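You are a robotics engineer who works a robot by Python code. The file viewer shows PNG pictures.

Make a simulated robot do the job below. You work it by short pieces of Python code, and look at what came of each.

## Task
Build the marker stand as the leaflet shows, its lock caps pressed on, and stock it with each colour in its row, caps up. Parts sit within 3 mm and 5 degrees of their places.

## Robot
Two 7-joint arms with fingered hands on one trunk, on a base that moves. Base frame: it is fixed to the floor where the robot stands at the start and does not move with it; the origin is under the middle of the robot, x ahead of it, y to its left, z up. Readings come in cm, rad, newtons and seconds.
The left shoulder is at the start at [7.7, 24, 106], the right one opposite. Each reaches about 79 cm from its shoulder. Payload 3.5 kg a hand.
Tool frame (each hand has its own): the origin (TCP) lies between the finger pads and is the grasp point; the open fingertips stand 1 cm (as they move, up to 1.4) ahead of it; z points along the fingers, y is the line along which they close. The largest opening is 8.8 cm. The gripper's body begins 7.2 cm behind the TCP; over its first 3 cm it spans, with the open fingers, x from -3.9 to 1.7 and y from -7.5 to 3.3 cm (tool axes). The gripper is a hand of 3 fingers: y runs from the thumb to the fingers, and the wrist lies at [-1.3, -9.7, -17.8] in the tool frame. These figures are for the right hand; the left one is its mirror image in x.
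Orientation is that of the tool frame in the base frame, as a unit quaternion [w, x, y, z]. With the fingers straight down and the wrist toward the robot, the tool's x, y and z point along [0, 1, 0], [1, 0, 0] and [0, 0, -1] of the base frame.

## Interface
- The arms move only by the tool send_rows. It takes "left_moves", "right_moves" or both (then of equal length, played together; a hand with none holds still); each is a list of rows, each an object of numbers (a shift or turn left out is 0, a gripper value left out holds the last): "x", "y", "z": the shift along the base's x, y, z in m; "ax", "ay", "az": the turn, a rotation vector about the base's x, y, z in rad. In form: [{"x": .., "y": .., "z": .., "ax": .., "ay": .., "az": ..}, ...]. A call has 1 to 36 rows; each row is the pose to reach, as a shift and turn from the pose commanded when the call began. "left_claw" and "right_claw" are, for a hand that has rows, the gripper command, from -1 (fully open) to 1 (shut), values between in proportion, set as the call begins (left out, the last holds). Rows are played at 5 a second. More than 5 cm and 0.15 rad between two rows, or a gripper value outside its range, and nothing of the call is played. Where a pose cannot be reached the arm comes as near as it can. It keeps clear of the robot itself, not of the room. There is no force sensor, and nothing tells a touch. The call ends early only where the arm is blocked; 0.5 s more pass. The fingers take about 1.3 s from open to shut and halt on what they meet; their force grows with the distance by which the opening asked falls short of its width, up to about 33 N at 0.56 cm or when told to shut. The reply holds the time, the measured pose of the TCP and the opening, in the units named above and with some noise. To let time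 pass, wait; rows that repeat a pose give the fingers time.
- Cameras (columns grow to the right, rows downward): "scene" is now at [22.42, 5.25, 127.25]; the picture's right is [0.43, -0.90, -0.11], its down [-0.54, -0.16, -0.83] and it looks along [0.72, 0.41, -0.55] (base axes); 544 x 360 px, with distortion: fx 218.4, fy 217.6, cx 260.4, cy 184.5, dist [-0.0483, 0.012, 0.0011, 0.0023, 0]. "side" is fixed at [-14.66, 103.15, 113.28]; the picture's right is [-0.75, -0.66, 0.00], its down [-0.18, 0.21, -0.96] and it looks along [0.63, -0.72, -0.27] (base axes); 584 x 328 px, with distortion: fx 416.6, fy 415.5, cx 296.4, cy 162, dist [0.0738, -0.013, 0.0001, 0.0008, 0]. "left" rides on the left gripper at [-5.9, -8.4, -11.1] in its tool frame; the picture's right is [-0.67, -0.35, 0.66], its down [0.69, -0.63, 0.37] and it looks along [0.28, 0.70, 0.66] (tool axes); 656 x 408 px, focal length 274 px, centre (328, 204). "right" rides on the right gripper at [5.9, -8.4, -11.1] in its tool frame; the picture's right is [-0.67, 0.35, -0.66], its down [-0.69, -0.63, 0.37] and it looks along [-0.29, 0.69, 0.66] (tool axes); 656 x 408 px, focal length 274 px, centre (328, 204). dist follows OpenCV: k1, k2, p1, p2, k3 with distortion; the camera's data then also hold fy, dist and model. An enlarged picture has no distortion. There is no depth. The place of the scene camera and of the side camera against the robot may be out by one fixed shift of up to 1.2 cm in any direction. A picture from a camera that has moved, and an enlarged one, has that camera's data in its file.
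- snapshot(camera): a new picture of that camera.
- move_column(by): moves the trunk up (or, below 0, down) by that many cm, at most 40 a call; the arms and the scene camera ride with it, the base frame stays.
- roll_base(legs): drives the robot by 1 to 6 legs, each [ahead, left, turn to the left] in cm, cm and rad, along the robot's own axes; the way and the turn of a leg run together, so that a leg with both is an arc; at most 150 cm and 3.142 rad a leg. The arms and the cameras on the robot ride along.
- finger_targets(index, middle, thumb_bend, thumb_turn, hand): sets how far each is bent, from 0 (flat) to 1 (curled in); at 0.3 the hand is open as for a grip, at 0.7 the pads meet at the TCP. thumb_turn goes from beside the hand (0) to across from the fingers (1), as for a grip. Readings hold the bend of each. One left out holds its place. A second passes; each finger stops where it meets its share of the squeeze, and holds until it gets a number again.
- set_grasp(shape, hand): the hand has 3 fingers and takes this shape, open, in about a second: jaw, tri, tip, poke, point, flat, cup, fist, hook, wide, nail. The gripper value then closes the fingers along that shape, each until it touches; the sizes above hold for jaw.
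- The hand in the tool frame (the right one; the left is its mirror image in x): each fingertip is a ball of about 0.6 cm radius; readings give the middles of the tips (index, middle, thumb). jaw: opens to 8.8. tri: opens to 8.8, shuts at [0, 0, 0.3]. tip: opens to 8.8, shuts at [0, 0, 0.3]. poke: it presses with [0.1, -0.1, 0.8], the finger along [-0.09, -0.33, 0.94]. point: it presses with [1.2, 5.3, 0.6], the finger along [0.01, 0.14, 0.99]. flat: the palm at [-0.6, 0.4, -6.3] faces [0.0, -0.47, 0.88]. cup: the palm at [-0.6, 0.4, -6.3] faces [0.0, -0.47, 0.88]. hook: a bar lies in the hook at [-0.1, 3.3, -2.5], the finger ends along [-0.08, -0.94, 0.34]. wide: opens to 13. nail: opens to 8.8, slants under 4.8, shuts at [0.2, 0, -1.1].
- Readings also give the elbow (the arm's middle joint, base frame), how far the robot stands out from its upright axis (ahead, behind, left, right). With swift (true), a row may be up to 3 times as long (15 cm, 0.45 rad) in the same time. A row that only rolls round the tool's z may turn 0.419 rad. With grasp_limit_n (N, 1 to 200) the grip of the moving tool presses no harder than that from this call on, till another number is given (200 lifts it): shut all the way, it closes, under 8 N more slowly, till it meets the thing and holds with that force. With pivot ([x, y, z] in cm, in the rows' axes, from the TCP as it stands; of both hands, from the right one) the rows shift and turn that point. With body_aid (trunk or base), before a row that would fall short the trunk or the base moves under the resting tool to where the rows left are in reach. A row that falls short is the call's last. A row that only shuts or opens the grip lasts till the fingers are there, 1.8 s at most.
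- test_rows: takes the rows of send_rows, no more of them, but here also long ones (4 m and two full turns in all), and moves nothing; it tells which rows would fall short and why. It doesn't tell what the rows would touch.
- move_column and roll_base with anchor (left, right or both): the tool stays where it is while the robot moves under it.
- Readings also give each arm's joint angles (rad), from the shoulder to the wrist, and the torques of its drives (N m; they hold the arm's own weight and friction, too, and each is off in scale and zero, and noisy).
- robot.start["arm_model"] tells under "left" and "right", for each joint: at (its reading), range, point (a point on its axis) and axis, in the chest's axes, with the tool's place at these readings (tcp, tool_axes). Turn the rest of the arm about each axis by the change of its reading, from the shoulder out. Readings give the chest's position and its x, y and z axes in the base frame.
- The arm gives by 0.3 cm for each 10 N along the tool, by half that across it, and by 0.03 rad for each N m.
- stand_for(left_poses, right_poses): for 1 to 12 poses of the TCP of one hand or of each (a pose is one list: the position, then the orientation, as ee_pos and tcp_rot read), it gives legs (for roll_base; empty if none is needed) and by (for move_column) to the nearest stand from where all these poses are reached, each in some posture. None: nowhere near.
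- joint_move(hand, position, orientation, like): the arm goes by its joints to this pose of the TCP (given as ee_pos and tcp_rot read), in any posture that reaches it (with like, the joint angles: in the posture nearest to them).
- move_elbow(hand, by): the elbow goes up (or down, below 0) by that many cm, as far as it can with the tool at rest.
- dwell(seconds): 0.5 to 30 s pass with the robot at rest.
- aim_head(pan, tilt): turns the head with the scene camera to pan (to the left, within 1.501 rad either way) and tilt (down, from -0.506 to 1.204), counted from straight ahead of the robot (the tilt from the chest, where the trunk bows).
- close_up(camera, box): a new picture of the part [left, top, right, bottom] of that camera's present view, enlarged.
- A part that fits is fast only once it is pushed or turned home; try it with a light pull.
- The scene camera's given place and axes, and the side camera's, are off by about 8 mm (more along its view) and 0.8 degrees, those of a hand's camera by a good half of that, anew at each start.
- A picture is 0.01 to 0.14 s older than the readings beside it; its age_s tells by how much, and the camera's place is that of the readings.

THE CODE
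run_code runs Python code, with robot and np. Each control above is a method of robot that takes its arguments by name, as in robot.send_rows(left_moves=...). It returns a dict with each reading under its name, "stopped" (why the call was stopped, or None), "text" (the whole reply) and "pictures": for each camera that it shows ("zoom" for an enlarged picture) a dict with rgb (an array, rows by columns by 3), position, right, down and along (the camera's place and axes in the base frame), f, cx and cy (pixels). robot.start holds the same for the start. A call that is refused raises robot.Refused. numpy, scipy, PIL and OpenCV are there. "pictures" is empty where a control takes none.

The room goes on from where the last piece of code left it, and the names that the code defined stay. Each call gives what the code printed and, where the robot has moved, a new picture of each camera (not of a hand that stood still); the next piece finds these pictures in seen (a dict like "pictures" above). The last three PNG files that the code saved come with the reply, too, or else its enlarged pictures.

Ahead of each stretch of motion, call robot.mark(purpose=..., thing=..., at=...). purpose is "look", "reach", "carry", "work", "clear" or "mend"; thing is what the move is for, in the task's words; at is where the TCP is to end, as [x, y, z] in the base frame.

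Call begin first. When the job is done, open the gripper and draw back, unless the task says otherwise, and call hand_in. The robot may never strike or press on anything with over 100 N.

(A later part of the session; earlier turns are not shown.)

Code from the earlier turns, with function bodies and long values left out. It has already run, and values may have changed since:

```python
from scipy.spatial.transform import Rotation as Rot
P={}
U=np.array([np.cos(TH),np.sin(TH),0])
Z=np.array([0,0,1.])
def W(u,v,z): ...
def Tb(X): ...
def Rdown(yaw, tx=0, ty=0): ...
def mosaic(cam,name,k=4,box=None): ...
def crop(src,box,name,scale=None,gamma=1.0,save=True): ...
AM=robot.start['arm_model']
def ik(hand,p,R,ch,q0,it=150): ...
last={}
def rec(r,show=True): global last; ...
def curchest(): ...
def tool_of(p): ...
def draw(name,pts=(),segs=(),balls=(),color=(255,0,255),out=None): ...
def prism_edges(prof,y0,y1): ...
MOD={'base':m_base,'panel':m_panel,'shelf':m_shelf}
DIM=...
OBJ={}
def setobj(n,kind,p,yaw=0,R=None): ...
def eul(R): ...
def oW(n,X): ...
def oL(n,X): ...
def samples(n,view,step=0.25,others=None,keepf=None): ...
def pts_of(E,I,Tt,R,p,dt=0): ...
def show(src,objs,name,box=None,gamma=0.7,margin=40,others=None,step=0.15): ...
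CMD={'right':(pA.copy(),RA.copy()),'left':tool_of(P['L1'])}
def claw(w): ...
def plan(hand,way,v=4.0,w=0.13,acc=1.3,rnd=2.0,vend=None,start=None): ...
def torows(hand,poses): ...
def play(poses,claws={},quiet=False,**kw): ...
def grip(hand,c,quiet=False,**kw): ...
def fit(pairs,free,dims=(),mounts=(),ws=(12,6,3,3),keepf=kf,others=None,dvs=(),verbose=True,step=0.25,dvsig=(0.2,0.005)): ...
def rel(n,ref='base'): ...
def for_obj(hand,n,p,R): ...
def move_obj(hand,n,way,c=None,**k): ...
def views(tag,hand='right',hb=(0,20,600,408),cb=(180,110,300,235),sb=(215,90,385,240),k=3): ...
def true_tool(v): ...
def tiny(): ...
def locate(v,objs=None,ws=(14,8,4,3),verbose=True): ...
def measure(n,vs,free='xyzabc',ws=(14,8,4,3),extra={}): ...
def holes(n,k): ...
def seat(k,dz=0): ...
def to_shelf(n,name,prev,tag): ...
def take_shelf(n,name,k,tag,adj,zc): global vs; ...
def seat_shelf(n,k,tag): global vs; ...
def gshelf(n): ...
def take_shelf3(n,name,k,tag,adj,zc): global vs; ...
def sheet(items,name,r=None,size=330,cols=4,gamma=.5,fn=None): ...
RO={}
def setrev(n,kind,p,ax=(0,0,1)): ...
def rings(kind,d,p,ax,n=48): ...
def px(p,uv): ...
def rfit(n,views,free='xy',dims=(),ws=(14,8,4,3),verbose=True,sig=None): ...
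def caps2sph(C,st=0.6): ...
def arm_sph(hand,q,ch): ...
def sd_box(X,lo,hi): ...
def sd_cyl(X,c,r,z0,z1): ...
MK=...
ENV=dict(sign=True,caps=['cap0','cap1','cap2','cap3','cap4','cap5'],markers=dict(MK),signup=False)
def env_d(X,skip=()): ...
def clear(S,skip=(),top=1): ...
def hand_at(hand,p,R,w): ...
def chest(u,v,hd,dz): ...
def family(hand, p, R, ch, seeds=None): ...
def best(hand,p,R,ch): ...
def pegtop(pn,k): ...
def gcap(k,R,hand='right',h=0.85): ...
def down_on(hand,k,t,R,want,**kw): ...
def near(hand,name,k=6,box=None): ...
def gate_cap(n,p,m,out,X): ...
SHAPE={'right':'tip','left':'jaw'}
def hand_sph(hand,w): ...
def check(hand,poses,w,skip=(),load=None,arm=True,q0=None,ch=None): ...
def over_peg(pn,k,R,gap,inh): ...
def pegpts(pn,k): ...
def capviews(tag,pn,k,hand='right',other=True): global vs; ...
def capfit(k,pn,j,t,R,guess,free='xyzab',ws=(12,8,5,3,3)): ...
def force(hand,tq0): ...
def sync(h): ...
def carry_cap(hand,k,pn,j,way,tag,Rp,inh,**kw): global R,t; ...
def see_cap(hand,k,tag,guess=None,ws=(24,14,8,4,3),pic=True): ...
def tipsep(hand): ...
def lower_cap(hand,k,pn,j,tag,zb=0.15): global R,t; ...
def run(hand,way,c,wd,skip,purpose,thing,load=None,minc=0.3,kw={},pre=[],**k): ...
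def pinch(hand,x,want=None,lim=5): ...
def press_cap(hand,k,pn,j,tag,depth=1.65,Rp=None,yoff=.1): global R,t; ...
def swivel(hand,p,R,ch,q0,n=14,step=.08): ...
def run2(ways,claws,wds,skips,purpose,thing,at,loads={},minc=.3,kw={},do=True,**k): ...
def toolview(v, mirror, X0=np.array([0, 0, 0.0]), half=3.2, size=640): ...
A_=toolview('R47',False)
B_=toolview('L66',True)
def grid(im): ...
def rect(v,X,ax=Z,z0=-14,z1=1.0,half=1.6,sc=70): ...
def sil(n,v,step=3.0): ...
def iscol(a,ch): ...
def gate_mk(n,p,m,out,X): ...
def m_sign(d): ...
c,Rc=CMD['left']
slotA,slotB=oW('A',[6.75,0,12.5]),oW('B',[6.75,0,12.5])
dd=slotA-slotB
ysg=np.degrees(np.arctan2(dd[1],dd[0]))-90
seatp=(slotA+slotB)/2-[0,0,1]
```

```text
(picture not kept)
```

```python
Rg=Rdown(24.64); pg=oW('sg',[0,0.1,6.7]); c,Rc=CMD['left']
way=[(c+[0,0,2],Rc),(c+[0,0,9.5],Rdown(-58)),(W(58,25,100),Rdown(-5)),(W(65.5,20.6,98),Rg)]
ps=plan('left',way,v=4,w=.145,acc=.9,rnd=1.5)
if check('left',ps[2:],.5,[])>.5 and 'every row' in robot.test_rows(left_moves=torows('left',way))['text']:
    robot.mark(purpose='reach',thing='sign',at=pg.tolist())
    play({'left':ps},{'left':claw(1.0)})
    rec(robot.set_grasp(shape='jaw',hand='left')); SHAPE['left']='jaw'
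    if run('left',[(pg+[0,0,7],Rg),(pg,Rg)],claw(2.4),3.0,['sign'],'reach','sign',v=2.6,acc=.7,rnd=1.5,vend=(2,1.0),kw=dict(grasp_limit_n=12)):
        views('84','left',hb=(100,0,656,408),cb=(150,100,275,245),sb=(205,110,370,240))
        fit([(m,v) for m in OBJ for v in ('L84','C84')],{},dvs=['L84','C84'],ws=(14,8,4,3),dvsig=(0.15,0.002),step=.35)
        t,R=true_tool('L84'); print('true-cmd',t-CMD['left'][0],'tcp in sign',oL('sg',t),eul(R.T@Rg)); show('L84',['sg','A','B'],'a',[0,0,1668,1224])
```

```text
15 rows: hand (0.72, 'cap1', 0) load (99,) arm (14.22, 'A', 0) margin 0.15 ikerr 0.001
left t=250.6 tcp [50.92 46.02 98.14] cmd [50.95 46.03 98.  ] rot err [0.32 0.07 0.11] grip 0.97 tips [[0.03, 1.15, 0.3], [0.7, -0.24, -3.95], [-0.02, -1.11, 0.23]] q [ 1.52  1.02 -1.49  2.12  1.3  -1.52  2.04] elbow [ 48.11  48.65 123.56]
10 rows: hand (1.56, 'B', 9) load (99,) arm (6.5, 'A', 9) margin 0.41 ikerr 0.001
left t=254.0 tcp [51.47 46.06 85.12] cmd [51.38 46.07 85.2 ] rot err [0.32 0.07 0.11] grip 2.48 tips [[-0.52, 1.79, 0.29], [0.9, 1.85, 0.29], [0.04, -1.94, 0.2]] q [ 1.27  0.86 -1.58  1.92  0.93 -1.38  2.06] elbow [ 48.83  47.24 114.41]
base/L84:90,0.37 base/C84:242,0.68 A/C84:115,0.38 B/C84:148,0.86 s1/C84:249,0.26 s2/C84:246,0.33 s3/C84:237,0.55 sg/L84:218,0.43 sg/C84:139,0.70
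L84 dv [-0.07 -0.04  0.12] [-0.09 -0.1  -0.09]; C84 dv [0.07 0.17 0.1 ] [-0.15  0.03 -0.04]; 
true-cmd [ 0.09  0.05 -0.08] tcp in sign [0.1  0.11 6.62] [-0.02 -0.03  0.17]
at 254 s; pictures: scene, left, side, a.png
```

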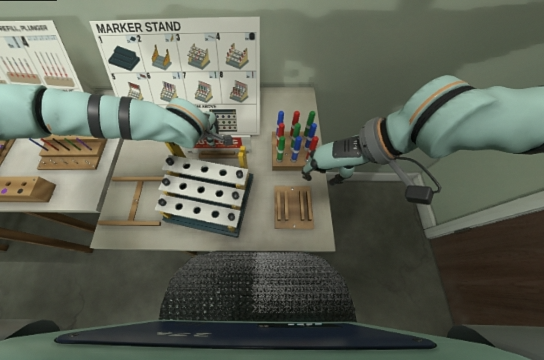

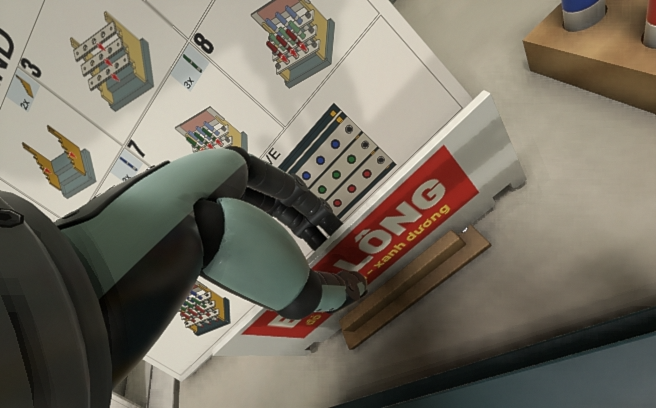

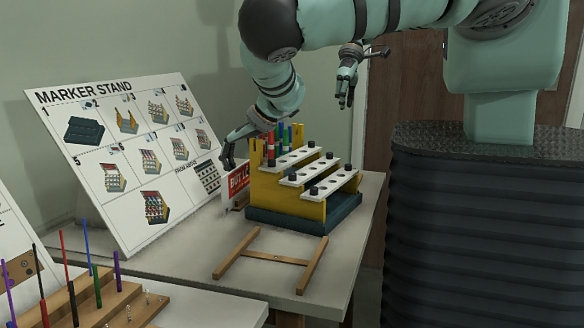

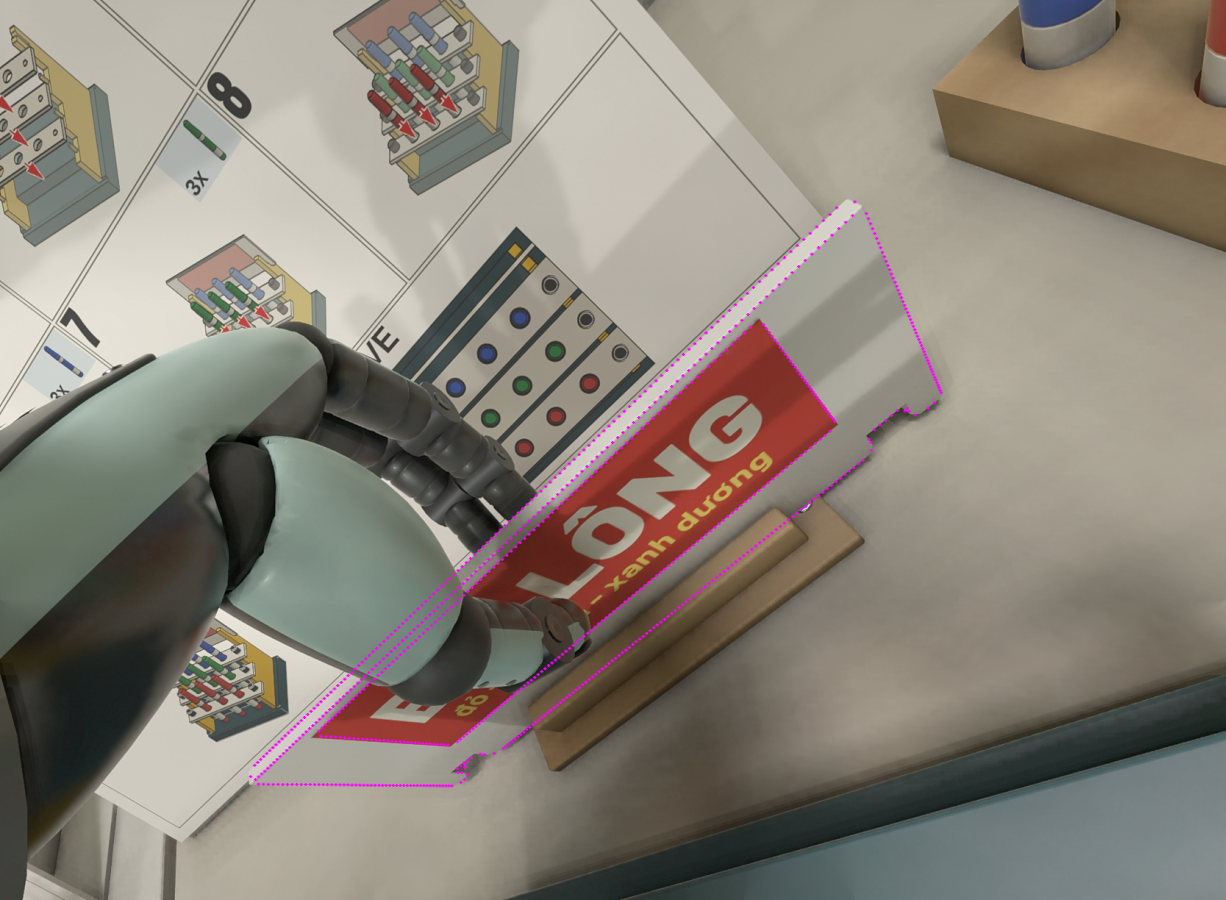

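```python
robot.mark(purpose='reach',thing='sign',at=CMD['left'][0].tolist())
grip('left',claw(0.1),grasp_limit_n=12)
tp=np.array(last['left_fingertips'])
def sviews(tag,hb=(100,0,656,408),cb=(130,60,275,245),sb=(205,90,370,240),right=False):
    vs=views(tag,'left',hb=hb,cb=cb,sb=sb)
    if right: mosaic('right','R'+tag,3,[200,20,500,240]); vs.append('R'+tag)
    return vs
if abs(tp[0,1]-tp[1,1])<.3 and tp[0,1]-tp[2,1]>1.0:
    robot.mark(purpose='carry',thing='sign',at=(seatp+[0,0,6.7]).tolist())
    move_obj('left','sg',[(OBJ['sg']['p']+[0,0,3],OBJ['sg']['R'])],v=1.5,acc=.5)
    vs=sviews('85'); measure('sg',vs); t,R=true_tool('L85'); print('tcp in sign',oL('sg',t)); show('L85',['sg'],'a',[0,0,1668,1224])
```

```text
left t=255.5 tcp [51.49 46.06 85.11] cmd [51.38 46.07 85.2 ] rot err [0.32 0.07 0.11] grip 0.11 tips [[-0.46, 0.44, 0.37], [0.89, 0.52, 0.28], [-0.06, -0.86, 0.2]] q [ 1.27  0.86 -1.58  1.92  0.93 -1.38  2.06] elbow [ 48.83  47.24 114.41]
left t=257.0 tcp [51.36 46.1  88.12] cmd [51.38 46.07 88.2 ] rot err [ 0.25 -0.03  0.11] grip 0.06 tips [[-0.41, 0.36, 0.28], [0.78, 0.35, 0.34], [0.03, -0.68, 0.18]] q [ 1.32  0.9  -1.55  1.98  1.01 -1.42  2.06] elbow [ 48.51  47.28 116.48]
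base/L85:102,0.51 base/C85:242,0.63 base/S85:259,0.69 A/C85:146,0.53 A/S85:145,0.50 B/C85:149,0.76 B/S85:130,0.42 s1/C85:249,0.22 s1/S85:246,0.24 s2/C85:244,0.30 s2/S85:245,0.14 s3/C85:239,0.47 s3/S85:247,0.36 sg/L85:224,0.32 sg/C85:203,0.24 sg/S85:195,0.31
sg [51.32 45.82 81.6 ] yaw,pitch,roll [26.31  1.3  -1.11]
L85 dv [-0.09 -0.03 -0.09] [-0.   -0.14 -0.02]; C85 dv [0.09 0.17 0.1 ] [-0.15  0.07 -0.06]; 
sg (array([14.64,  1.98,  3.62]), array([13.29,  1.3 , -1.11]))
tcp in sign [0.11 0.05 6.51]
at 257 s; pictures: scene, left, side, a.png
```

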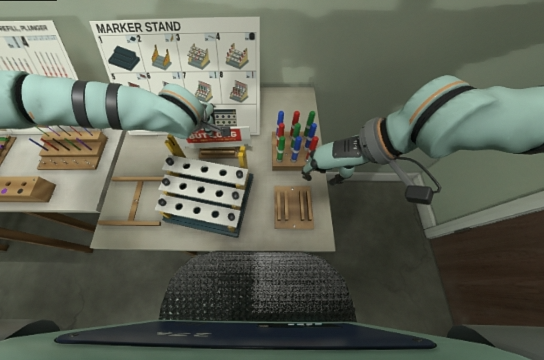

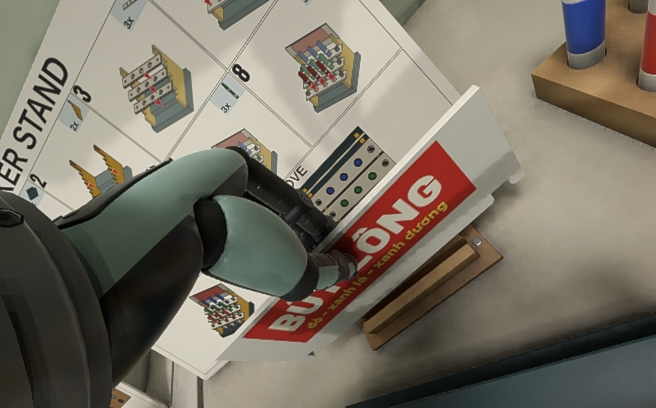

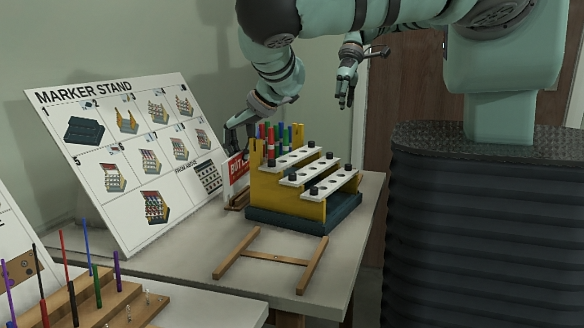

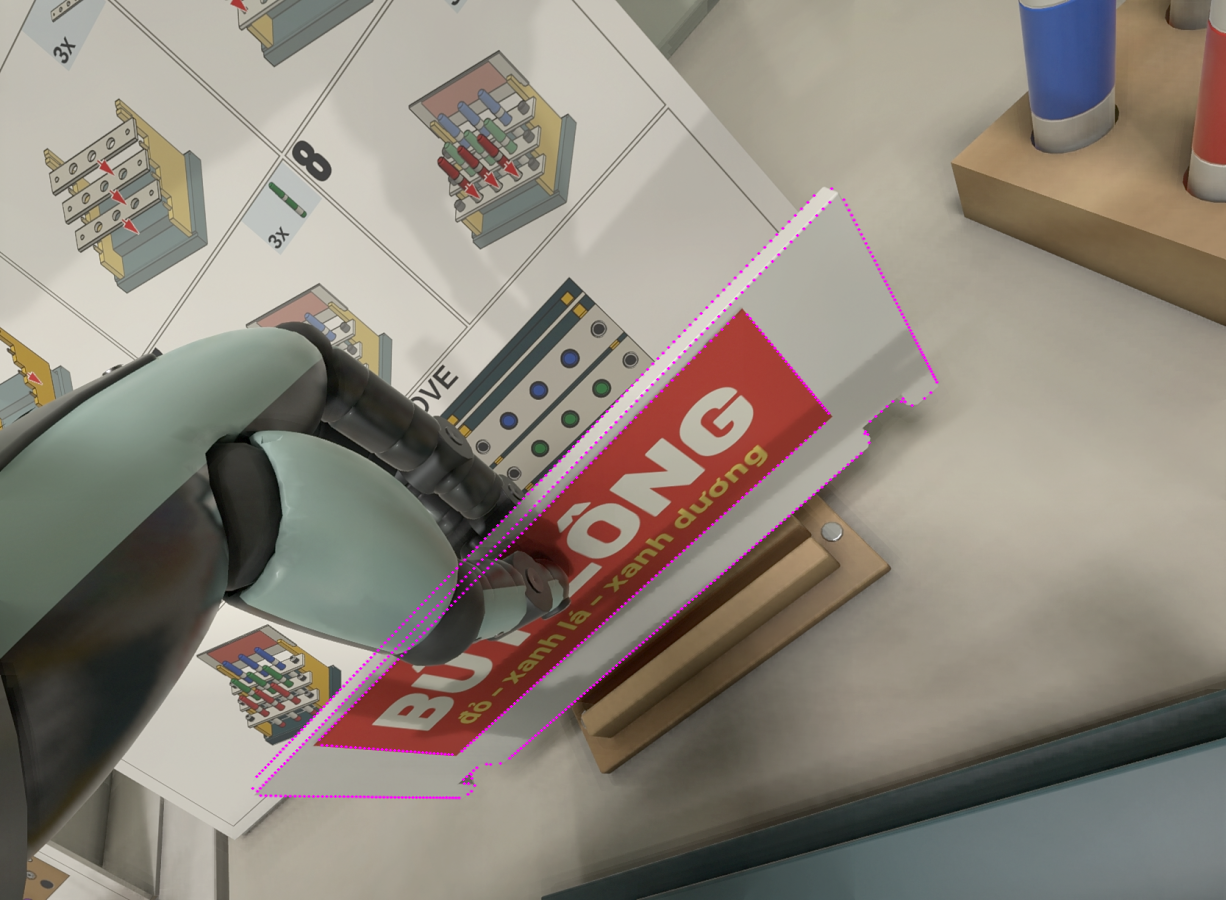

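```python
Rs=Rot.from_euler('z',ysg,degrees=True).as_matrix(); ps0=OBJ['sg']['p'].copy(); R0=OBJ['sg']['R'].copy()
wayo=[(ps0+[0,0,8],R0),(np.r_[ps0[:2],96.3],R0),(np.r_[seatp[:2]*.8+ps0[:2]*.2,96.6],Rs),(np.r_[seatp[:2],95.0],Rs)]
w_=[for_obj('left','sg',p,R) for p,R in wayo]; ps=plan('left',w_,v=3,acc=.6,rnd=1.5,vend=(1.5,.8))
c,Rc=CMD['left']; Xs=np.array([[0,y,z] for y in np.arange(-10,10.1,.5) for z in (0,4,8)]); load=np.c_[(oW('sg',Xs)-c)@Rc,np.full(len(Xs),.2)]
ENV['sign']=False
print(robot.test_rows(left_moves=torows('left',w_))['text'].split('\n')[0])
if check('left',ps,.5,[],load)>.25:
    move_obj('left','sg',wayo,v=3,acc=.6,rnd=1.5,vend=(1.5,.8))
    vs=sviews('86',right=True); measure('sg',vs); t,R=true_tool('L86'); print('tcp in sign',oL('sg',t))
    def notch_err():
        for pn,s in (('A',1),('B',-1)): print(pn,'notch top rel slot mouth',oL(pn,oW('sg',[0,8.5*s,1]))-[6.75,0,15])
    notch_err()
    def nsheet(vs,z=15): sheet([(v,oW(pn,[6.75,0,z]),2.6) for pn in 'AB' for v in vs],'a',size=330,cols=len(vs),fn=lambda i,v:np.concatenate([oW(n,pts_of(MOD[OBJ[n]['kind']](DIM[OBJ[n]['kind']])[0],*samples(n,v,.25),np.eye(3),np.zeros(3))) for n in ('sg','A','B')]))
    nsheet(vs)
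```

```text
every row is in reach
14 rows: hand (4.31, 'B', 0) load (0.43, 'A', 13) arm (9.39, 'A', 0) margin 0.09 ikerr 0.001
left t=260.3 tcp [ 44.31  42.05 101.72] cmd [ 44.1   42.23 101.6 ] rot err [ 0.04 -0.14 -0.08] grip 0.06 tips [[-0.41, 0.36, 0.28], [0.78, 0.35, 0.34], [0.03, -0.68, 0.18]] q [ 1.55  1.14 -1.45  2.43  1.31 -1.54  1.99] elbow [ 45.62  51.09 125.85]
base/L86:61,0.43 base/C86:245,0.68 base/S86:261,0.66 base/R86:161,0.65 A/L86:73,0.80 A/C86:133,0.56 A/S86:146,0.46 A/R86:107,0.44 B/L86:93,1.04 B/C86:141,0.92 B/S86:131,0.45 B/R86:98,0.83 s1/L86:7,1.15 s1/C86:249,0.22 s1/S86:245,0.23 s1/R86:236,0.32 s2/L86:85,1.33 s2/C86:238,0.31 s2/S86:235,0.14 s2/R86:236,0.30 s3/L86:204,0.50 s3/C86:224,0.44 s3/S86:233,0.36 s3/R86:229,0.31 sg/L86:285,0.31 sg/C86:253,0.20 sg/S86:210,0.50 sg/R86:258,0.29
sg [43.95 42.16 95.03] yaw,pitch,roll [13.39  1.26 -0.37]
L86 dv [-0.04  0.11 -0.11] [-0.07 -0.11 -0.06]; C86 dv [0.08 0.12 0.08] [-0.1   0.06 -0.04]; R86 dv [-0.04 -0.03 -0.01] [-0.11  0.05 -0.03]; 
sg (array([ 6.63,  0.07, 17.05]), array([ 0.37,  1.26, -0.37]))
tcp in sign [0.11 0.04 6.51]
A notch top rel slot mouth [-0.18  0.06  1.56]
B notch top rel slot mouth [-0.08 -0.03  1.69]
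at 260 s; pictures: scene, left, side, a.png
```

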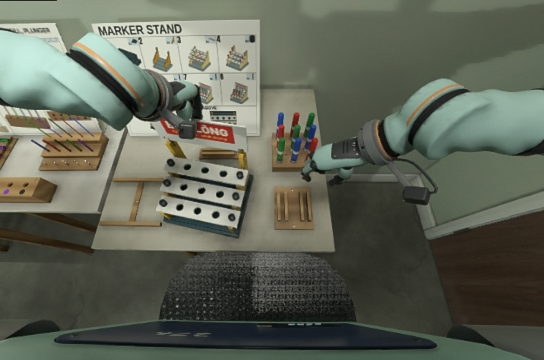

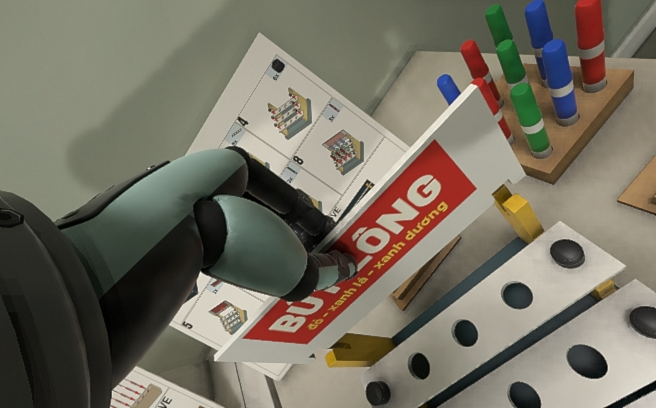

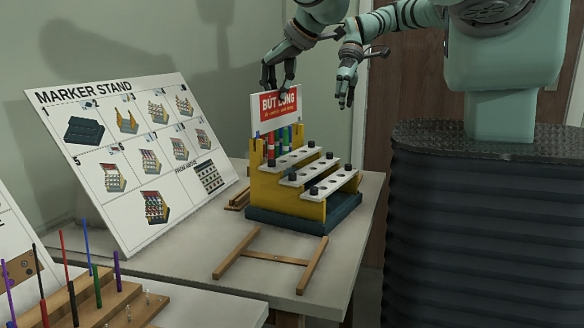

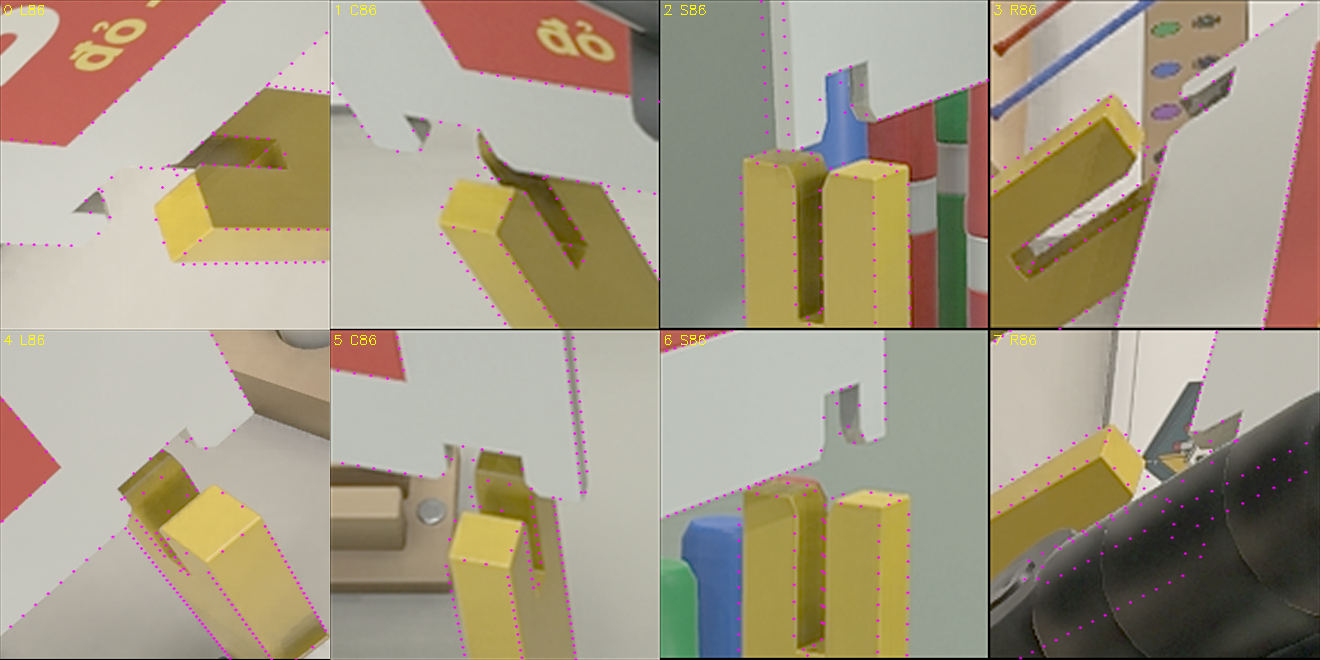

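```python
measure('sg',vs,extra={'A':'xyzabc','B':'xyzabc'}); print(rel('A'),rel('B')); notch_err()
def sign_target(zrel):
    a,b=oW('A',[6.75,0,15+zrel]),oW('B',[6.75,0,15+zrel]); y=(a-b)/np.linalg.norm(a-b); pit=np.radians(eul(OBJ['sg']['R'])[1])
    x=np.cross(y,Z); x/=np.linalg.norm(x); R_=np.stack([x,y,np.cross(x,y)],1)@Rot.from_euler('y',pit).as_matrix()
    return (a+b)/2-R_@[0,0,1],R_
if max(abs(x) for x in np.r_[rel('A')[1],rel('B')[1]])<2:
    move_obj('left','sg',[sign_target(1.1),sign_target(-0.5)],v=.7,acc=.4,rnd=.3)
    vs=sviews('87',right=True); measure('sg',vs); notch_err(); nsheet(vs)
```

```text
base/L86:58,0.32 base/C86:243,0.60 base/S86:261,0.66 base/R86:161,0.52 A/L86:74,0.74 A/C86:133,0.48 A/S86:146,0.52 A/R86:107,0.37 B/L86:94,0.52 B/C86:137,0.41 B/S86:132,0.57 B/R86:97,0.37 s1/L86:8,1.46 s1/C86:245,0.33 s1/S86:245,0.23 s1/R86:238,0.35 s2/L86:84,1.14 s2/C86:237,0.35 s2/S86:236,0.14 s2/R86:235,0.33 s3/L86:203,0.34 s3/C86:231,0.23 s3/S86:234,0.36 s3/R86:229,0.19 sg/L86:286,0.37 sg/C86:254,0.27 sg/S86:227,0.90 sg/R86:259,0.33
sg [43.96 42.1  95.03] yaw,pitch,roll [13.41  1.28 -0.29]
A [35.64 48.89 79.41] yaw,pitch,roll [12.89 -0.06  0.18]
B [39.47 32.33 79.37] yaw,pitch,roll [12.75 -0.   -0.07]
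L86 dv [-0.02  0.04 -0.1 ] [-0.02 -0.09 -0.09]; C86 dv [ 0.13 -0.02  0.06] [ 0.03  0.11 -0.05]; R86 dv [-0.01 -0.05 -0.02] [-0.09  0.11 -0.03]; 
sg (array([ 6.63,  0.01, 17.05]), array([ 0.39,  1.28, -0.29]))
(array([0.06, 8.5 , 1.43]), array([-0.14, -0.06,  0.18])) (array([ 0.05, -8.5 ,  1.39]), array([-0.27, -0.  , -0.07]))
A notch top rel slot mouth [-0.19  0.08  1.57]
B notch top rel slot mouth [-0.09  0.02  1.7 ]
left t=261.5 tcp [44.31 42.12 99.45] cmd [44.26 42.17 99.46] rot err [0.08 0.13 0.29] grip 0.05 tips [[-0.41, 0.36, 0.28], [0.81, 0.31, 0.32], [0.03, -0.68, 0.18]] q [ 1.5   1.11 -1.48  2.41  1.24 -1.54  2.  ] elbow [ 46.3   50.55 124.32]
base/L87:53,0.37 base/C87:239,0.62 base/S87:260,0.66 base/R87:163,0.43 A/L87:63,0.83 A/C87:117,0.51 A/S87:135,0.50 A/R87:92,0.34 B/L87:80,0.59 B/C87:123,0.51 B/S87:113,0.54 B/R87:98,0.36 s1/L87:4,0.85 s1/C87:245,0.31 s1/S87:245,0.20 s1/R87:236,0.32 s2/L87:72,1.11 s2/C87:234,0.36 s2/S87:235,0.15 s2/R87:222,0.35 s3/L87:199,0.48 s3/C87:234,0.23 s3/S87:242,0.43 s3/R87:211,0.21 sg/L87:274,0.38 sg/C87:230,0.22 sg/S87:296,0.45 sg/R87:218,0.22
sg [44.08 42.12 92.92] yaw,pitch,roll [13.07  1.39  0.25]
L87 dv [ 0.01 -0.03 -0.01] [ 0.03 -0.03 -0.14]; C87 dv [ 0.14 -0.01  0.08] [ 0.01  0.12 -0.05]; R87 dv [-0.03 -0.09  0.01] [-0.08  0.05 -0.03]; 
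sg (array([ 6.75,  0.01, 14.94]), array([0.05, 1.39, 0.25]))
A notch top rel slot mouth [-0.02  0.06 -0.45]
B notch top rel slot mouth [-0.02  0.01 -0.49]
at 262 s; pictures: scene, left, side, a.png
```

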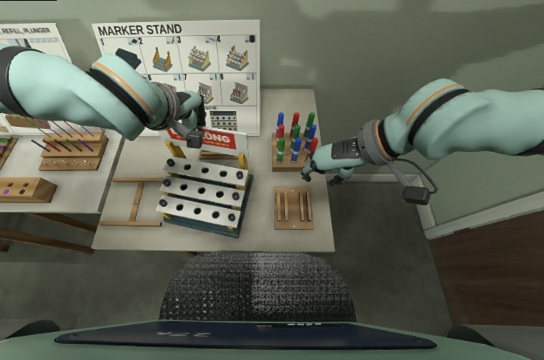

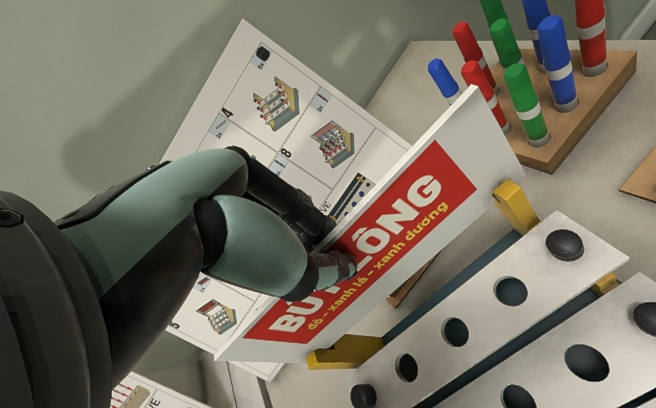

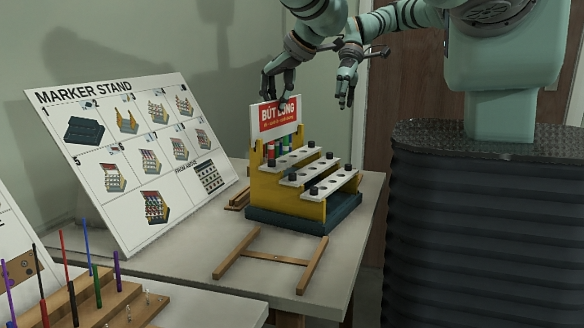

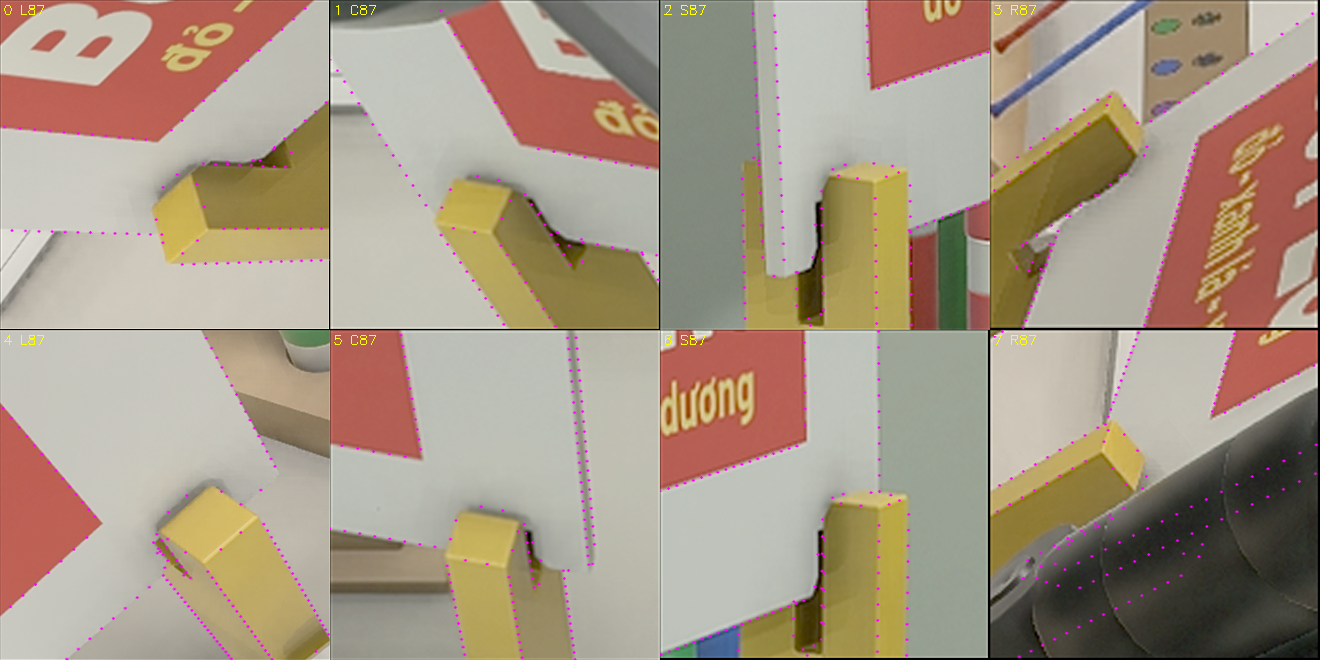

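```python
def sign_target2(zrel,pit):
    p,R_=sign_target(zrel); R2=R_@Rot.from_euler('y',np.radians(pit-eul(OBJ['sg']['R'])[1])).as_matrix(); return p+R_@[0,0,1]-R2@[0,0,1],R2
tq0=np.array(last['left_joint torques'])
move_obj('left','sg',[sign_target2(-1.2,.6),sign_target2(-2.65,0.2)],v=.7,acc=.4,rnd=.3); print('force',force('left',tq0))
OBJ['sg']['p'][2]+=.15
vs=sviews('88',right=True); measure('sg',vs); notch_err(); nsheet(vs,13.5); t,R=true_tool('L88'); print('tcp in sign',oL('sg',t))
```

```text
left t=262.9 tcp [44.3  41.92 97.44] cmd [44.18 42.13 97.29] rot err [ 0.06 -0.14  0.28] grip 0.01 tips [[-0.41, 0.36, 0.28], [1.01, 0.41, 0.25], [0.08, -0.63, 0.15]] q [ 1.44  1.09 -1.5   2.41  1.13 -1.55  2.04] elbow [ 46.49  50.68 122.4 ]
force [-0.37 -0.3  -4.56]
base/L88:43,0.41 base/C88:241,0.59 base/S88:256,0.67 base/R88:155,0.58 A/L88:57,0.85 A/C88:109,0.45 A/S88:130,0.60 A/R88:74,0.38 B/L88:66,0.46 B/C88:112,0.29 B/S88:96,0.44 B/R88:91,0.39 s1/C88:246,0.29 s1/S88:247,0.12 s1/R88:239,0.31 s2/L88:60,1.24 s2/C88:223,0.36 s2/S88:223,0.19 s2/R88:219,0.34 s3/L88:193,0.33 s3/C88:235,0.19 s3/S88:235,0.52 s3/R88:230,0.19 sg/L88:268,0.29 sg/C88:203,0.16 sg/S88:279,0.34 sg/R88:194,0.20
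sg [44.1  42.13 90.91] yaw,pitch,roll [13.04  0.31  0.04]
L88 dv [ 0.05  0.05 -0.03] [-0.04 -0.08 -0.05]; C88 dv [0.11 0.06 0.1 ] [-0.05  0.09 -0.06]; R88 dv [-0.02 -0.05 -0.  ] [-0.09  0.08 -0.02]; 
sg (array([ 6.78,  0.01, 12.93]), array([0.01, 0.31, 0.04]))
A notch top rel slot mouth [-0.01  0.06 -2.5 ]
B notch top rel slot mouth [-0.02  0.02 -2.47]
tcp in sign [ 0.11 -0.03  6.45]
at 263 s; pictures: scene, left, side, a.png
```

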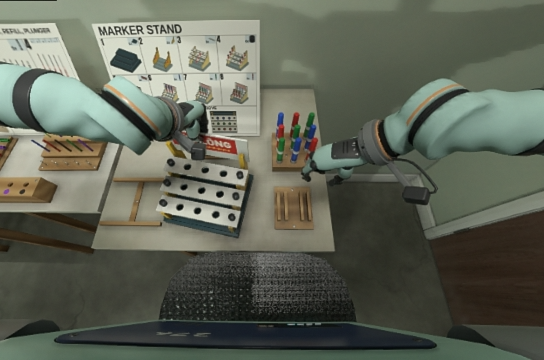

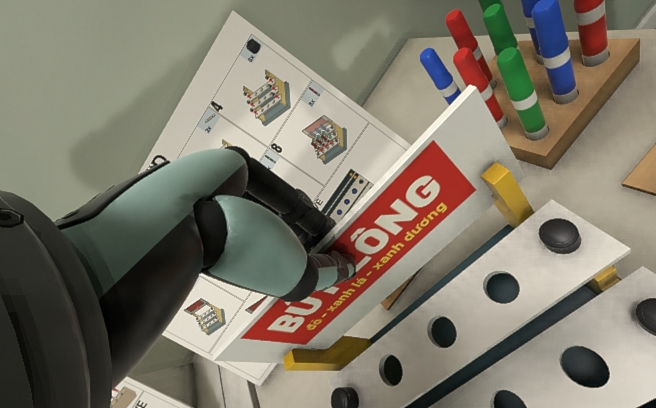

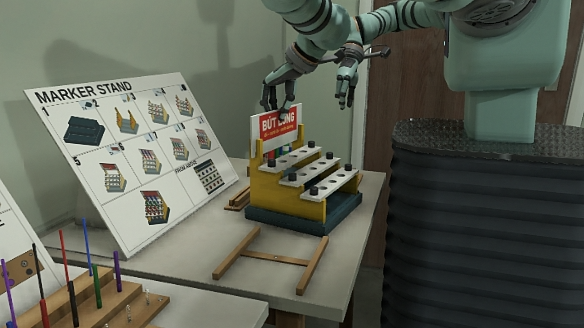

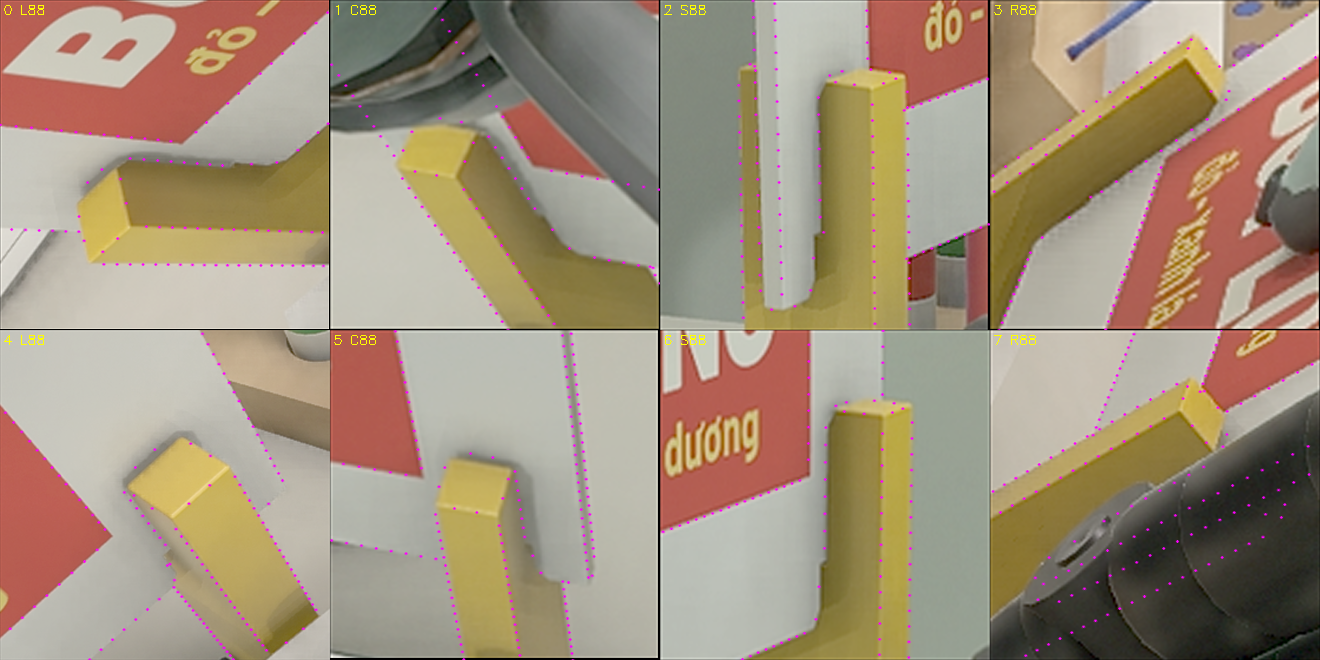

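```python
ENV['signup']=True; ENV['sign']=False
STEP={'s1':2.27,'s2':4.3,'s3':6.3}; ML=12.6; PD=1.2   # pinch line this far below the top
def hole(s,y): return oW(s,[0,y,0])
def mseat(s,y): h=hole(s,y); return np.r_[h[:2],OBJ['base']['p'][2]+STEP[s]]
ORDER=[('mB2','s3',4.5),('mB3','s3',0),('mB1','s3',-4.5),('mG1','s2',4.5),('mG2','s2',0),('mG3','s2',-4.5),('mR3','s1',4.5),('mR1','s1',0),('mR2','s1',-4.5)]
save=dict(ENV['markers']); qr=np.array(last['right_joint angles']); rgR=np.array(AM['right']['range'])
def ev(p,yw,w,skip):
    R_=Rdown(yw); cl=min(clear(hand_at('right',p+[0,0,dz],R_,w),skip) for dz in (0,1.5,3)); return cl
for k,s,y in ORDER:
    p=MK[k]-[0,0,PD-.3]
    print(k,'pick ',' '.join(f"{yw}:{ev(p,yw,2.6,[k])[0]:.1f}" for yw in range(55,165,10)))
    ENV['markers'][k]=mseat(s,y)+[0,0,ML]; p=ENV['markers'][k]-[0,0,PD-.3]
    print('   place',' '.join(f"{yw}:{ev(p,yw,2.2,[k])[0]:.1f}{ev(p,yw,2.2,[k])[1][:2]}" for yw in range(55,165,10)))
ENV['markers']=save; tiny()
```

```text
mB2 pick  55:0.8 65:1.2 75:0.9 85:0.5 95:0.2 105:-0.0 115:-0.1 125:0.1 135:0.3 145:0.7 155:1.1
   place 55:-0.7si 65:-0.5si 75:-0.2si 85:0.2si 95:0.6si 105:1.1si 115:1.6si 125:1.4si 135:0.9si 145:0.6si 155:0.2si
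mB3 pick  55:0.7 65:1.1 75:0.9 85:0.5 95:0.2 105:-0.0 115:-0.1 125:0.1 135:0.4 145:0.8 155:1.2
   place 55:-0.7si 65:-0.4si 75:-0.1si 85:0.2si 95:0.6mB 105:0.6mB 115:0.8mB 125:1.0mB 135:1.0si 145:0.6si 155:0.2si
mB1 pick  55:0.7 65:1.1 75:1.1 85:0.7 95:0.3 105:0.1 115:0.0 125:0.1 135:0.3 145:0.7 155:1.1
   place 55:-0.6si 65:-0.4si 75:-0.1si 85:0.2si 95:0.6mB 105:0.6mB 115:0.8mB 125:1.0mB 135:1.0si 145:0.6si 155:0.2si
mG1 pick  55:0.8 65:1.2 75:1.6 85:1.8 95:1.9 105:2.0 115:2.1 125:2.1 135:1.8 145:1.5 155:1.4
   place 55:0.1mB 65:0.6mB 75:1.1mB 85:1.5mB 95:1.8mB 105:2.0mB 115:2.2mB 125:2.3mB 135:2.0mB 145:1.7mB 155:1.2mB
mG2 pick  55:0.8 65:1.2 75:0.9 85:0.5 95:0.2 105:-0.0 115:-0.1 125:0.1 135:0.4 145:0.8 155:1.2
   place 55:0.1mB 65:0.6mB 75:0.9mG 85:0.7mG 95:0.6mG 105:0.6mG 115:0.8mG 125:1.0mG 135:1.4mG 145:1.7mG 155:1.3mB
mG3 pick  55:1.8 65:1.3 75:0.9 85:0.5 95:0.2 105:-0.0 115:-0.1 125:0.1 135:0.4 145:0.8 155:1.2
   place 55:0.1mB 65:0.6mB 75:0.9mG 85:0.7mG 95:0.6mG 105:0.6mG 115:0.8mG 125:1.0mG 135:1.4mG 145:1.7mG 155:1.3mB
mR3 pick  55:4.7 65:4.7 75:4.6 85:4.7 95:4.8 105:4.7 115:4.7 125:4.7 135:5.0 145:5.3 155:5.7
   place 55:0.2mG 65:0.6mG 75:1.2mG 85:1.6mG 95:1.8mG 105:2.0mG 115:2.2mG 125:2.4mG 135:2.1mG 145:1.7mG 155:1.2mG
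mR1 pick  55:3.3 65:3.5 75:3.6 85:3.8 95:3.5 105:3.0 115:2.6 125:2.1 135:1.8 145:1.5 155:1.3
   place 55:0.1mG 65:0.6mG 75:0.9mR 85:0.7mR 95:0.6mR 105:0.6mR 115:0.8mR 125:1.0mR 135:1.4mR 145:1.6mG 155:1.2mG
mR2 pick  55:9.1 65:9.1 75:9.1 85:9.1 95:9.1 105:9.1 115:9.1 125:9.1 135:9.1 145:9.1 155:9.1
   place 55:0.1mG 65:0.6mG 75:0.9mR 85:0.7mR 95:0.6mR 105:0.6mR 115:0.8mR 125:1.0mR 135:1.4mR 145:1.6mG 155:1.2mG
at 263 s; pictures: z.png
```

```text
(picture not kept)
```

```python
c,Rc=CMD['right']
for yw in (150,67):
    Rk=Rdown(yw)
    for k in ('mB2','mB1','mG3'):
        p=MK[k]-[0,0,PD-.3]; way=[(p+[0,0,6],Rk),(p,Rk),(p+[0,0,14],Rk),(W(50,6,104),Rdown(122))]
        way+=[(mseat('s3',4.5)+[0,0,ML+6],Rdown(122)),(mseat('s3',4.5)+[0,0,ML-1],Rdown(122)),(mseat('s1',-4.5)+[0,0,ML+8],Rdown(128)),(mseat('s1',-4.5)+[0,0,ML-1],Rdown(128))]
        print(yw,k,robot.test_rows(right_moves=torows('right',way))['text'].split('\n')[0])
        q=qr.copy(); o=[]
        for p_,R_ in way:
            q,e,el=ik('right',p_,R_,curchest(),q); o.append(f"{min((q-rgR[:,0]).min(),(rgR[:,1]-q).min()):.2f}/{q[3]:.1f}/{q[5]:.1f}")
        print('    ',' '.join(o))
tiny()
```

```text
150 mB2 right hand would fall short: row 5, 6, 7 (row 5: the arm would meet the other arm; short by 8.2 cm and 0.0 rad; another posture of the arm reaches the last pose; with body_aid the robot looks for a place from which the rows are in reach)
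     0.32/1.5/-1.5 0.42/1.5/-1.5 0.17/1.6/-1.6 0.31/2.2/-1.0 0.74/1.5/-1.0 0.69/1.5/-0.9 0.45/2.1/-0.9 0.53/2.0/-0.8
150 mB1 right hand would fall short: row 5, 6, 7 (row 5: the arm would meet the other arm; short by 7.9 cm and 0.0 rad; another posture of the arm reaches the last pose; with body_aid the robot looks for a place from which the rows are in reach)
     0.22/0.9/-1.8 0.30/0.8/-1.7 0.09/1.0/-1.9 0.31/2.2/-1.0 0.74/1.5/-1.0 0.69/1.5/-0.9 0.45/2.1/-0.9 0.53/2.0/-0.8
150 mG3 right hand would fall short: row 5, 6, 7 (row 5: the arm would meet the other arm; short by 7.9 cm and 0.0 rad; another posture of the arm reaches the last pose; with body_aid the robot looks for a place from which the rows are in reach)
     0.16/1.0/-1.8 0.25/0.9/-1.8 0.03/1.1/-1.9 0.31/2.2/-1.0 0.74/1.5/-1.0 0.69/1.5/-0.9 0.45/2.1/-0.9 0.53/2.0/-0.8
67 mB2 right hand would fall short: row 5, 6, 7 (row 5: the arm would meet the other arm; short by 7.8 cm and 0.0 rad; another posture of the arm reaches the last pose; with body_aid the robot looks for a place from which the rows are in reach)
     0.40/2.1/-1.1 0.47/2.0/-1.1 0.37/2.1/-1.2 0.32/2.2/-1.2 0.70/1.5/-1.2 0.66/1.5/-1.1 0.45/2.1/-1.1 0.53/2.0/-1.0
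67 mB1 right hand would fall short: row 5, 6, 7 (row 5: the arm would meet the other arm; short by 7.8 cm and 0.0 rad; another posture of the arm reaches the last pose; with body_aid the robot looks for a place from which the rows are in reach)
     0.78/1.7/-1.1 0.85/1.7/-1.0 0.75/1.8/-1.2 0.32/2.2/-1.2 0.70/1.5/-1.2 0.65/1.5/-1.1 0.45/2.1/-1.1 0.53/2.0/-1.1
67 mG3 right hand would fall short: row 5, 6, 7 (row 5: the arm would meet the other arm; short by 7.8 cm and 0.0 rad; another posture of the arm reaches the last pose; with body_aid the robot looks for a place from which the rows are in reach)
     0.72/1.8/-1.0 0.79/1.7/-0.9 0.69/1.8/-1.1 0.32/2.2/-1.1 0.71/1.5/-1.2 0.66/1.5/-1.1 0.45/2.1/-1.1 0.53/2.0/-1.0
at 263 s; pictures: scene, side, z.png
```

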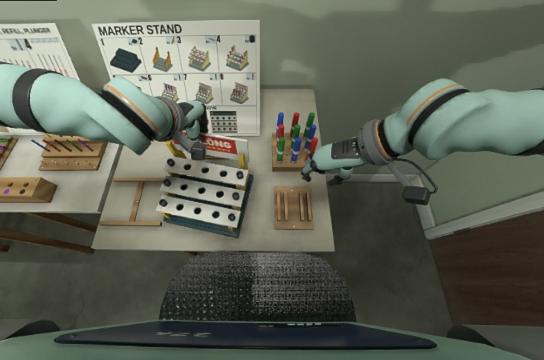

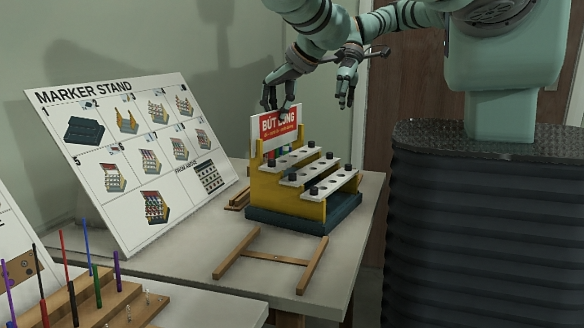

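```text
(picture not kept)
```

```python
cl,Rl=CMD['left']; cr,Rr=CMD['right']; Rk=Rdown(67); k='mB2'; p=MK[k]-[0,0,PD-.3]
Rpark=Rdown(-62)
pl=[(cl+[0,0,.1],Rl)]*2+plan('left',[(cl+[0,0,5.5],Rl),(W(60,30,104),Rdown(-20)),(W(61,41,101),Rpark)],v=3.5,w=.14,acc=.8,rnd=1.5,start=(cl+[0,0,.1],Rl))
pr=plan('right',[(p+[0,0,6.5]-3*U,Rk),(p+[0,0,4],Rk),(p,Rk)],v=3,w=.13,acc=.7,rnd=1.5,vend=(2.5,.9))
print(check('left',pl[5:],3.0,[]),check('right',pr,2.7,[k]),len(pl),len(pr))
n=max(len(pl),len(pr)); pr=[CMD['right']]*(n-len(pr))+pr
dm=min((np.linalg.norm((A_:=hand_at('left',*pl[min(i,len(pl)-1)],3))[:,None,:3]-(B_:=hand_at('right',*pr[i],3))[None,:,:3],axis=2)-A_[:,3][:,None]-B_[:,3][None]).min() for i in range(n)); print(dm)
r=robot.test_rows(left_moves=torows('left',pl+[pl[-1]]*(n-len(pl))),right_moves=torows('right',pr)); print(r['text'].split('time:')[0][:300])
tiny()
```

```text
12 rows: hand (1.11, 'sign', 0) load (99,) arm (18.62, 'sign', 0) margin 0.09 ikerr 0.001
13 rows: hand (1.26, 'mG1', 12) load (99,) arm (13.33, 'mR3', 12) margin 0.06 ikerr 0.001
1.11 1.26 17 13
15.962143941712558
every row is in reach
left fingertips at the last pose, as now bent (base frame): [[38.2, 62.2, 100.7], [39.5, 62.9, 100.7], [38.1, 63.4, 100.8]]
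right fingertips at the last pose, as now bent (base frame): [[57.7, 26.3, 89.9], [57.4, 23.6, 94.1], [56.0, 22.2, 90.0]]
at 263 s; pictures: scene, side, z.png
```

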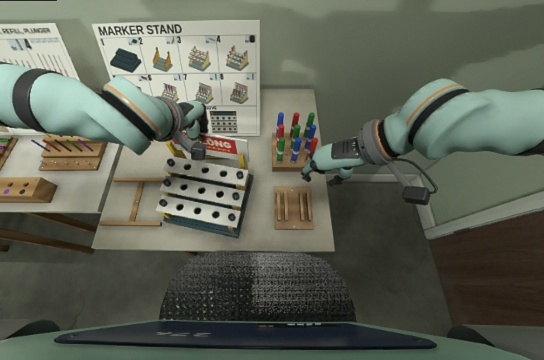

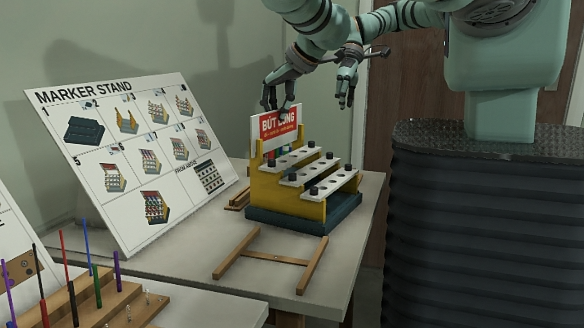

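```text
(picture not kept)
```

```python
robot.mark(purpose='clear',thing='sign',at=W(61,41,101).tolist())
play({'left':[(cl+[0,0,.1],Rl)]*2+plan('left',[(cl+[0,0,4.5],Rl)],v=2.5,acc=.8,start=(cl+[0,0,.1],Rl))},{'left':claw(3.0)})
pl=plan('left',[(W(59,24,103),Rdown(0)),(W(60,31,103.5),Rdown(-25)),(W(61,41,101),Rpark)],v=3.5,w=.14,acc=.8,rnd=1.5)
pr=plan('right',[(p+[0,0,6.5]-3*U,Rk),(p+[0,0,4],Rk),(p,Rk)],v=3,w=.13,acc=.7,rnd=1.5,vend=(2.5,.9))
def see_mk(k,tag,guess=None,ws=(20,12,6,4,3),free='xyz',pic=True,box=[262,190,420,345]):
    v='R'+tag; mosaic('right',v,6,box); t,R=tool_of(P[v]); P[v]['dv']=np.r_[CMD['right'][0]-t,0,0,0]; t,R=true_tool(v)
    p0=RO[k]['p'].copy() if guess is None else guess; setrev(k,'marker',p0,RO[k]['ax'])
    rfit(k,[v],'xy',ws=ws[:2],verbose=False); rfit(k,[v],free,ws=ws[2:])
    a=R.T@RO[k]['ax']; top=R.T@(RO[k]['p']-t); x=top+a*(0.3-top[2])/a[2]; print('axis at pinch line',x[:2],'top z',top[2].round(2),'moved',RO[k]['p']-p0)
    if pic: crop(v,[0,0,950,930],'a',gamma=.6,scale=.65); draw('a',pts=sil(k,v,8)[5],balls=[(t+R@np.array(x_),.5) for x_ in last['right_fingertips']])
    return np.r_[x[:2],top[2]]
if check('left',pl,3.0,[])>1:
    robot.mark(purpose='reach',thing='blue marker',at=p.tolist())
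    play({'left':pl,'right':pr},{'right':claw(2.7)})
    x=see_mk(k,'89',box=[200,190,400,345])
```

```text
left t=264.7 tcp [ 44.17  42.06 101.73] cmd [ 44.18  42.13 101.79] rot err [-0.03 -0.07  0.28] grip 2.95 tips [[-0.55, 2.19, 0.25], [0.89, 2.09, 0.43], [-0.04, -2.22, 0.18]] q [ 1.54  1.14 -1.44  2.44  1.29 -1.56  2.  ] elbow [ 45.89  50.99 125.49]
14 rows: hand (2.22, 'sign', 0) load (99,) arm (17.66, 'sign', 0) margin 0.09 ikerr 0.001
left t=268.6 tcp [ 38.49  62.85 101.04] cmd [ 38.36  62.7  101.  ] rot err [-0.03  0.11  0.24] grip 2.95 tips [[-0.55, 2.19, 0.25], [0.89, 2.09, 0.43], [-0.04, -2.22, 0.18]] q [ 1.18  1.56 -1.22  1.7   2.7  -1.32 -0.94] elbow [ 34.69  59.37 124.4 ]
right t=268.6 tcp [56.84 24.31 90.17] cmd [56.85 24.27 90.18] rot err [ 0.09 -0.14  0.04] grip 2.94 tips [[-0.04, 1.91, 0.38], [-0.74, -0.39, -3.93], [0.01, -2.09, 0.25]] q [ 1.05  0.99 -1.22  2.06  1.1  -1.06  0.99] elbow [ 44.66 -35.44 112.84]
mB2 [56.83 24.3  91.13] tilt [0. 0.] R89:156,0.24 
axis at pinch line [0.03 0.02] top z -0.95 moved [-0.02  0.03  0.05]
at 269 s; pictures: scene, right, left, side, a.png
```

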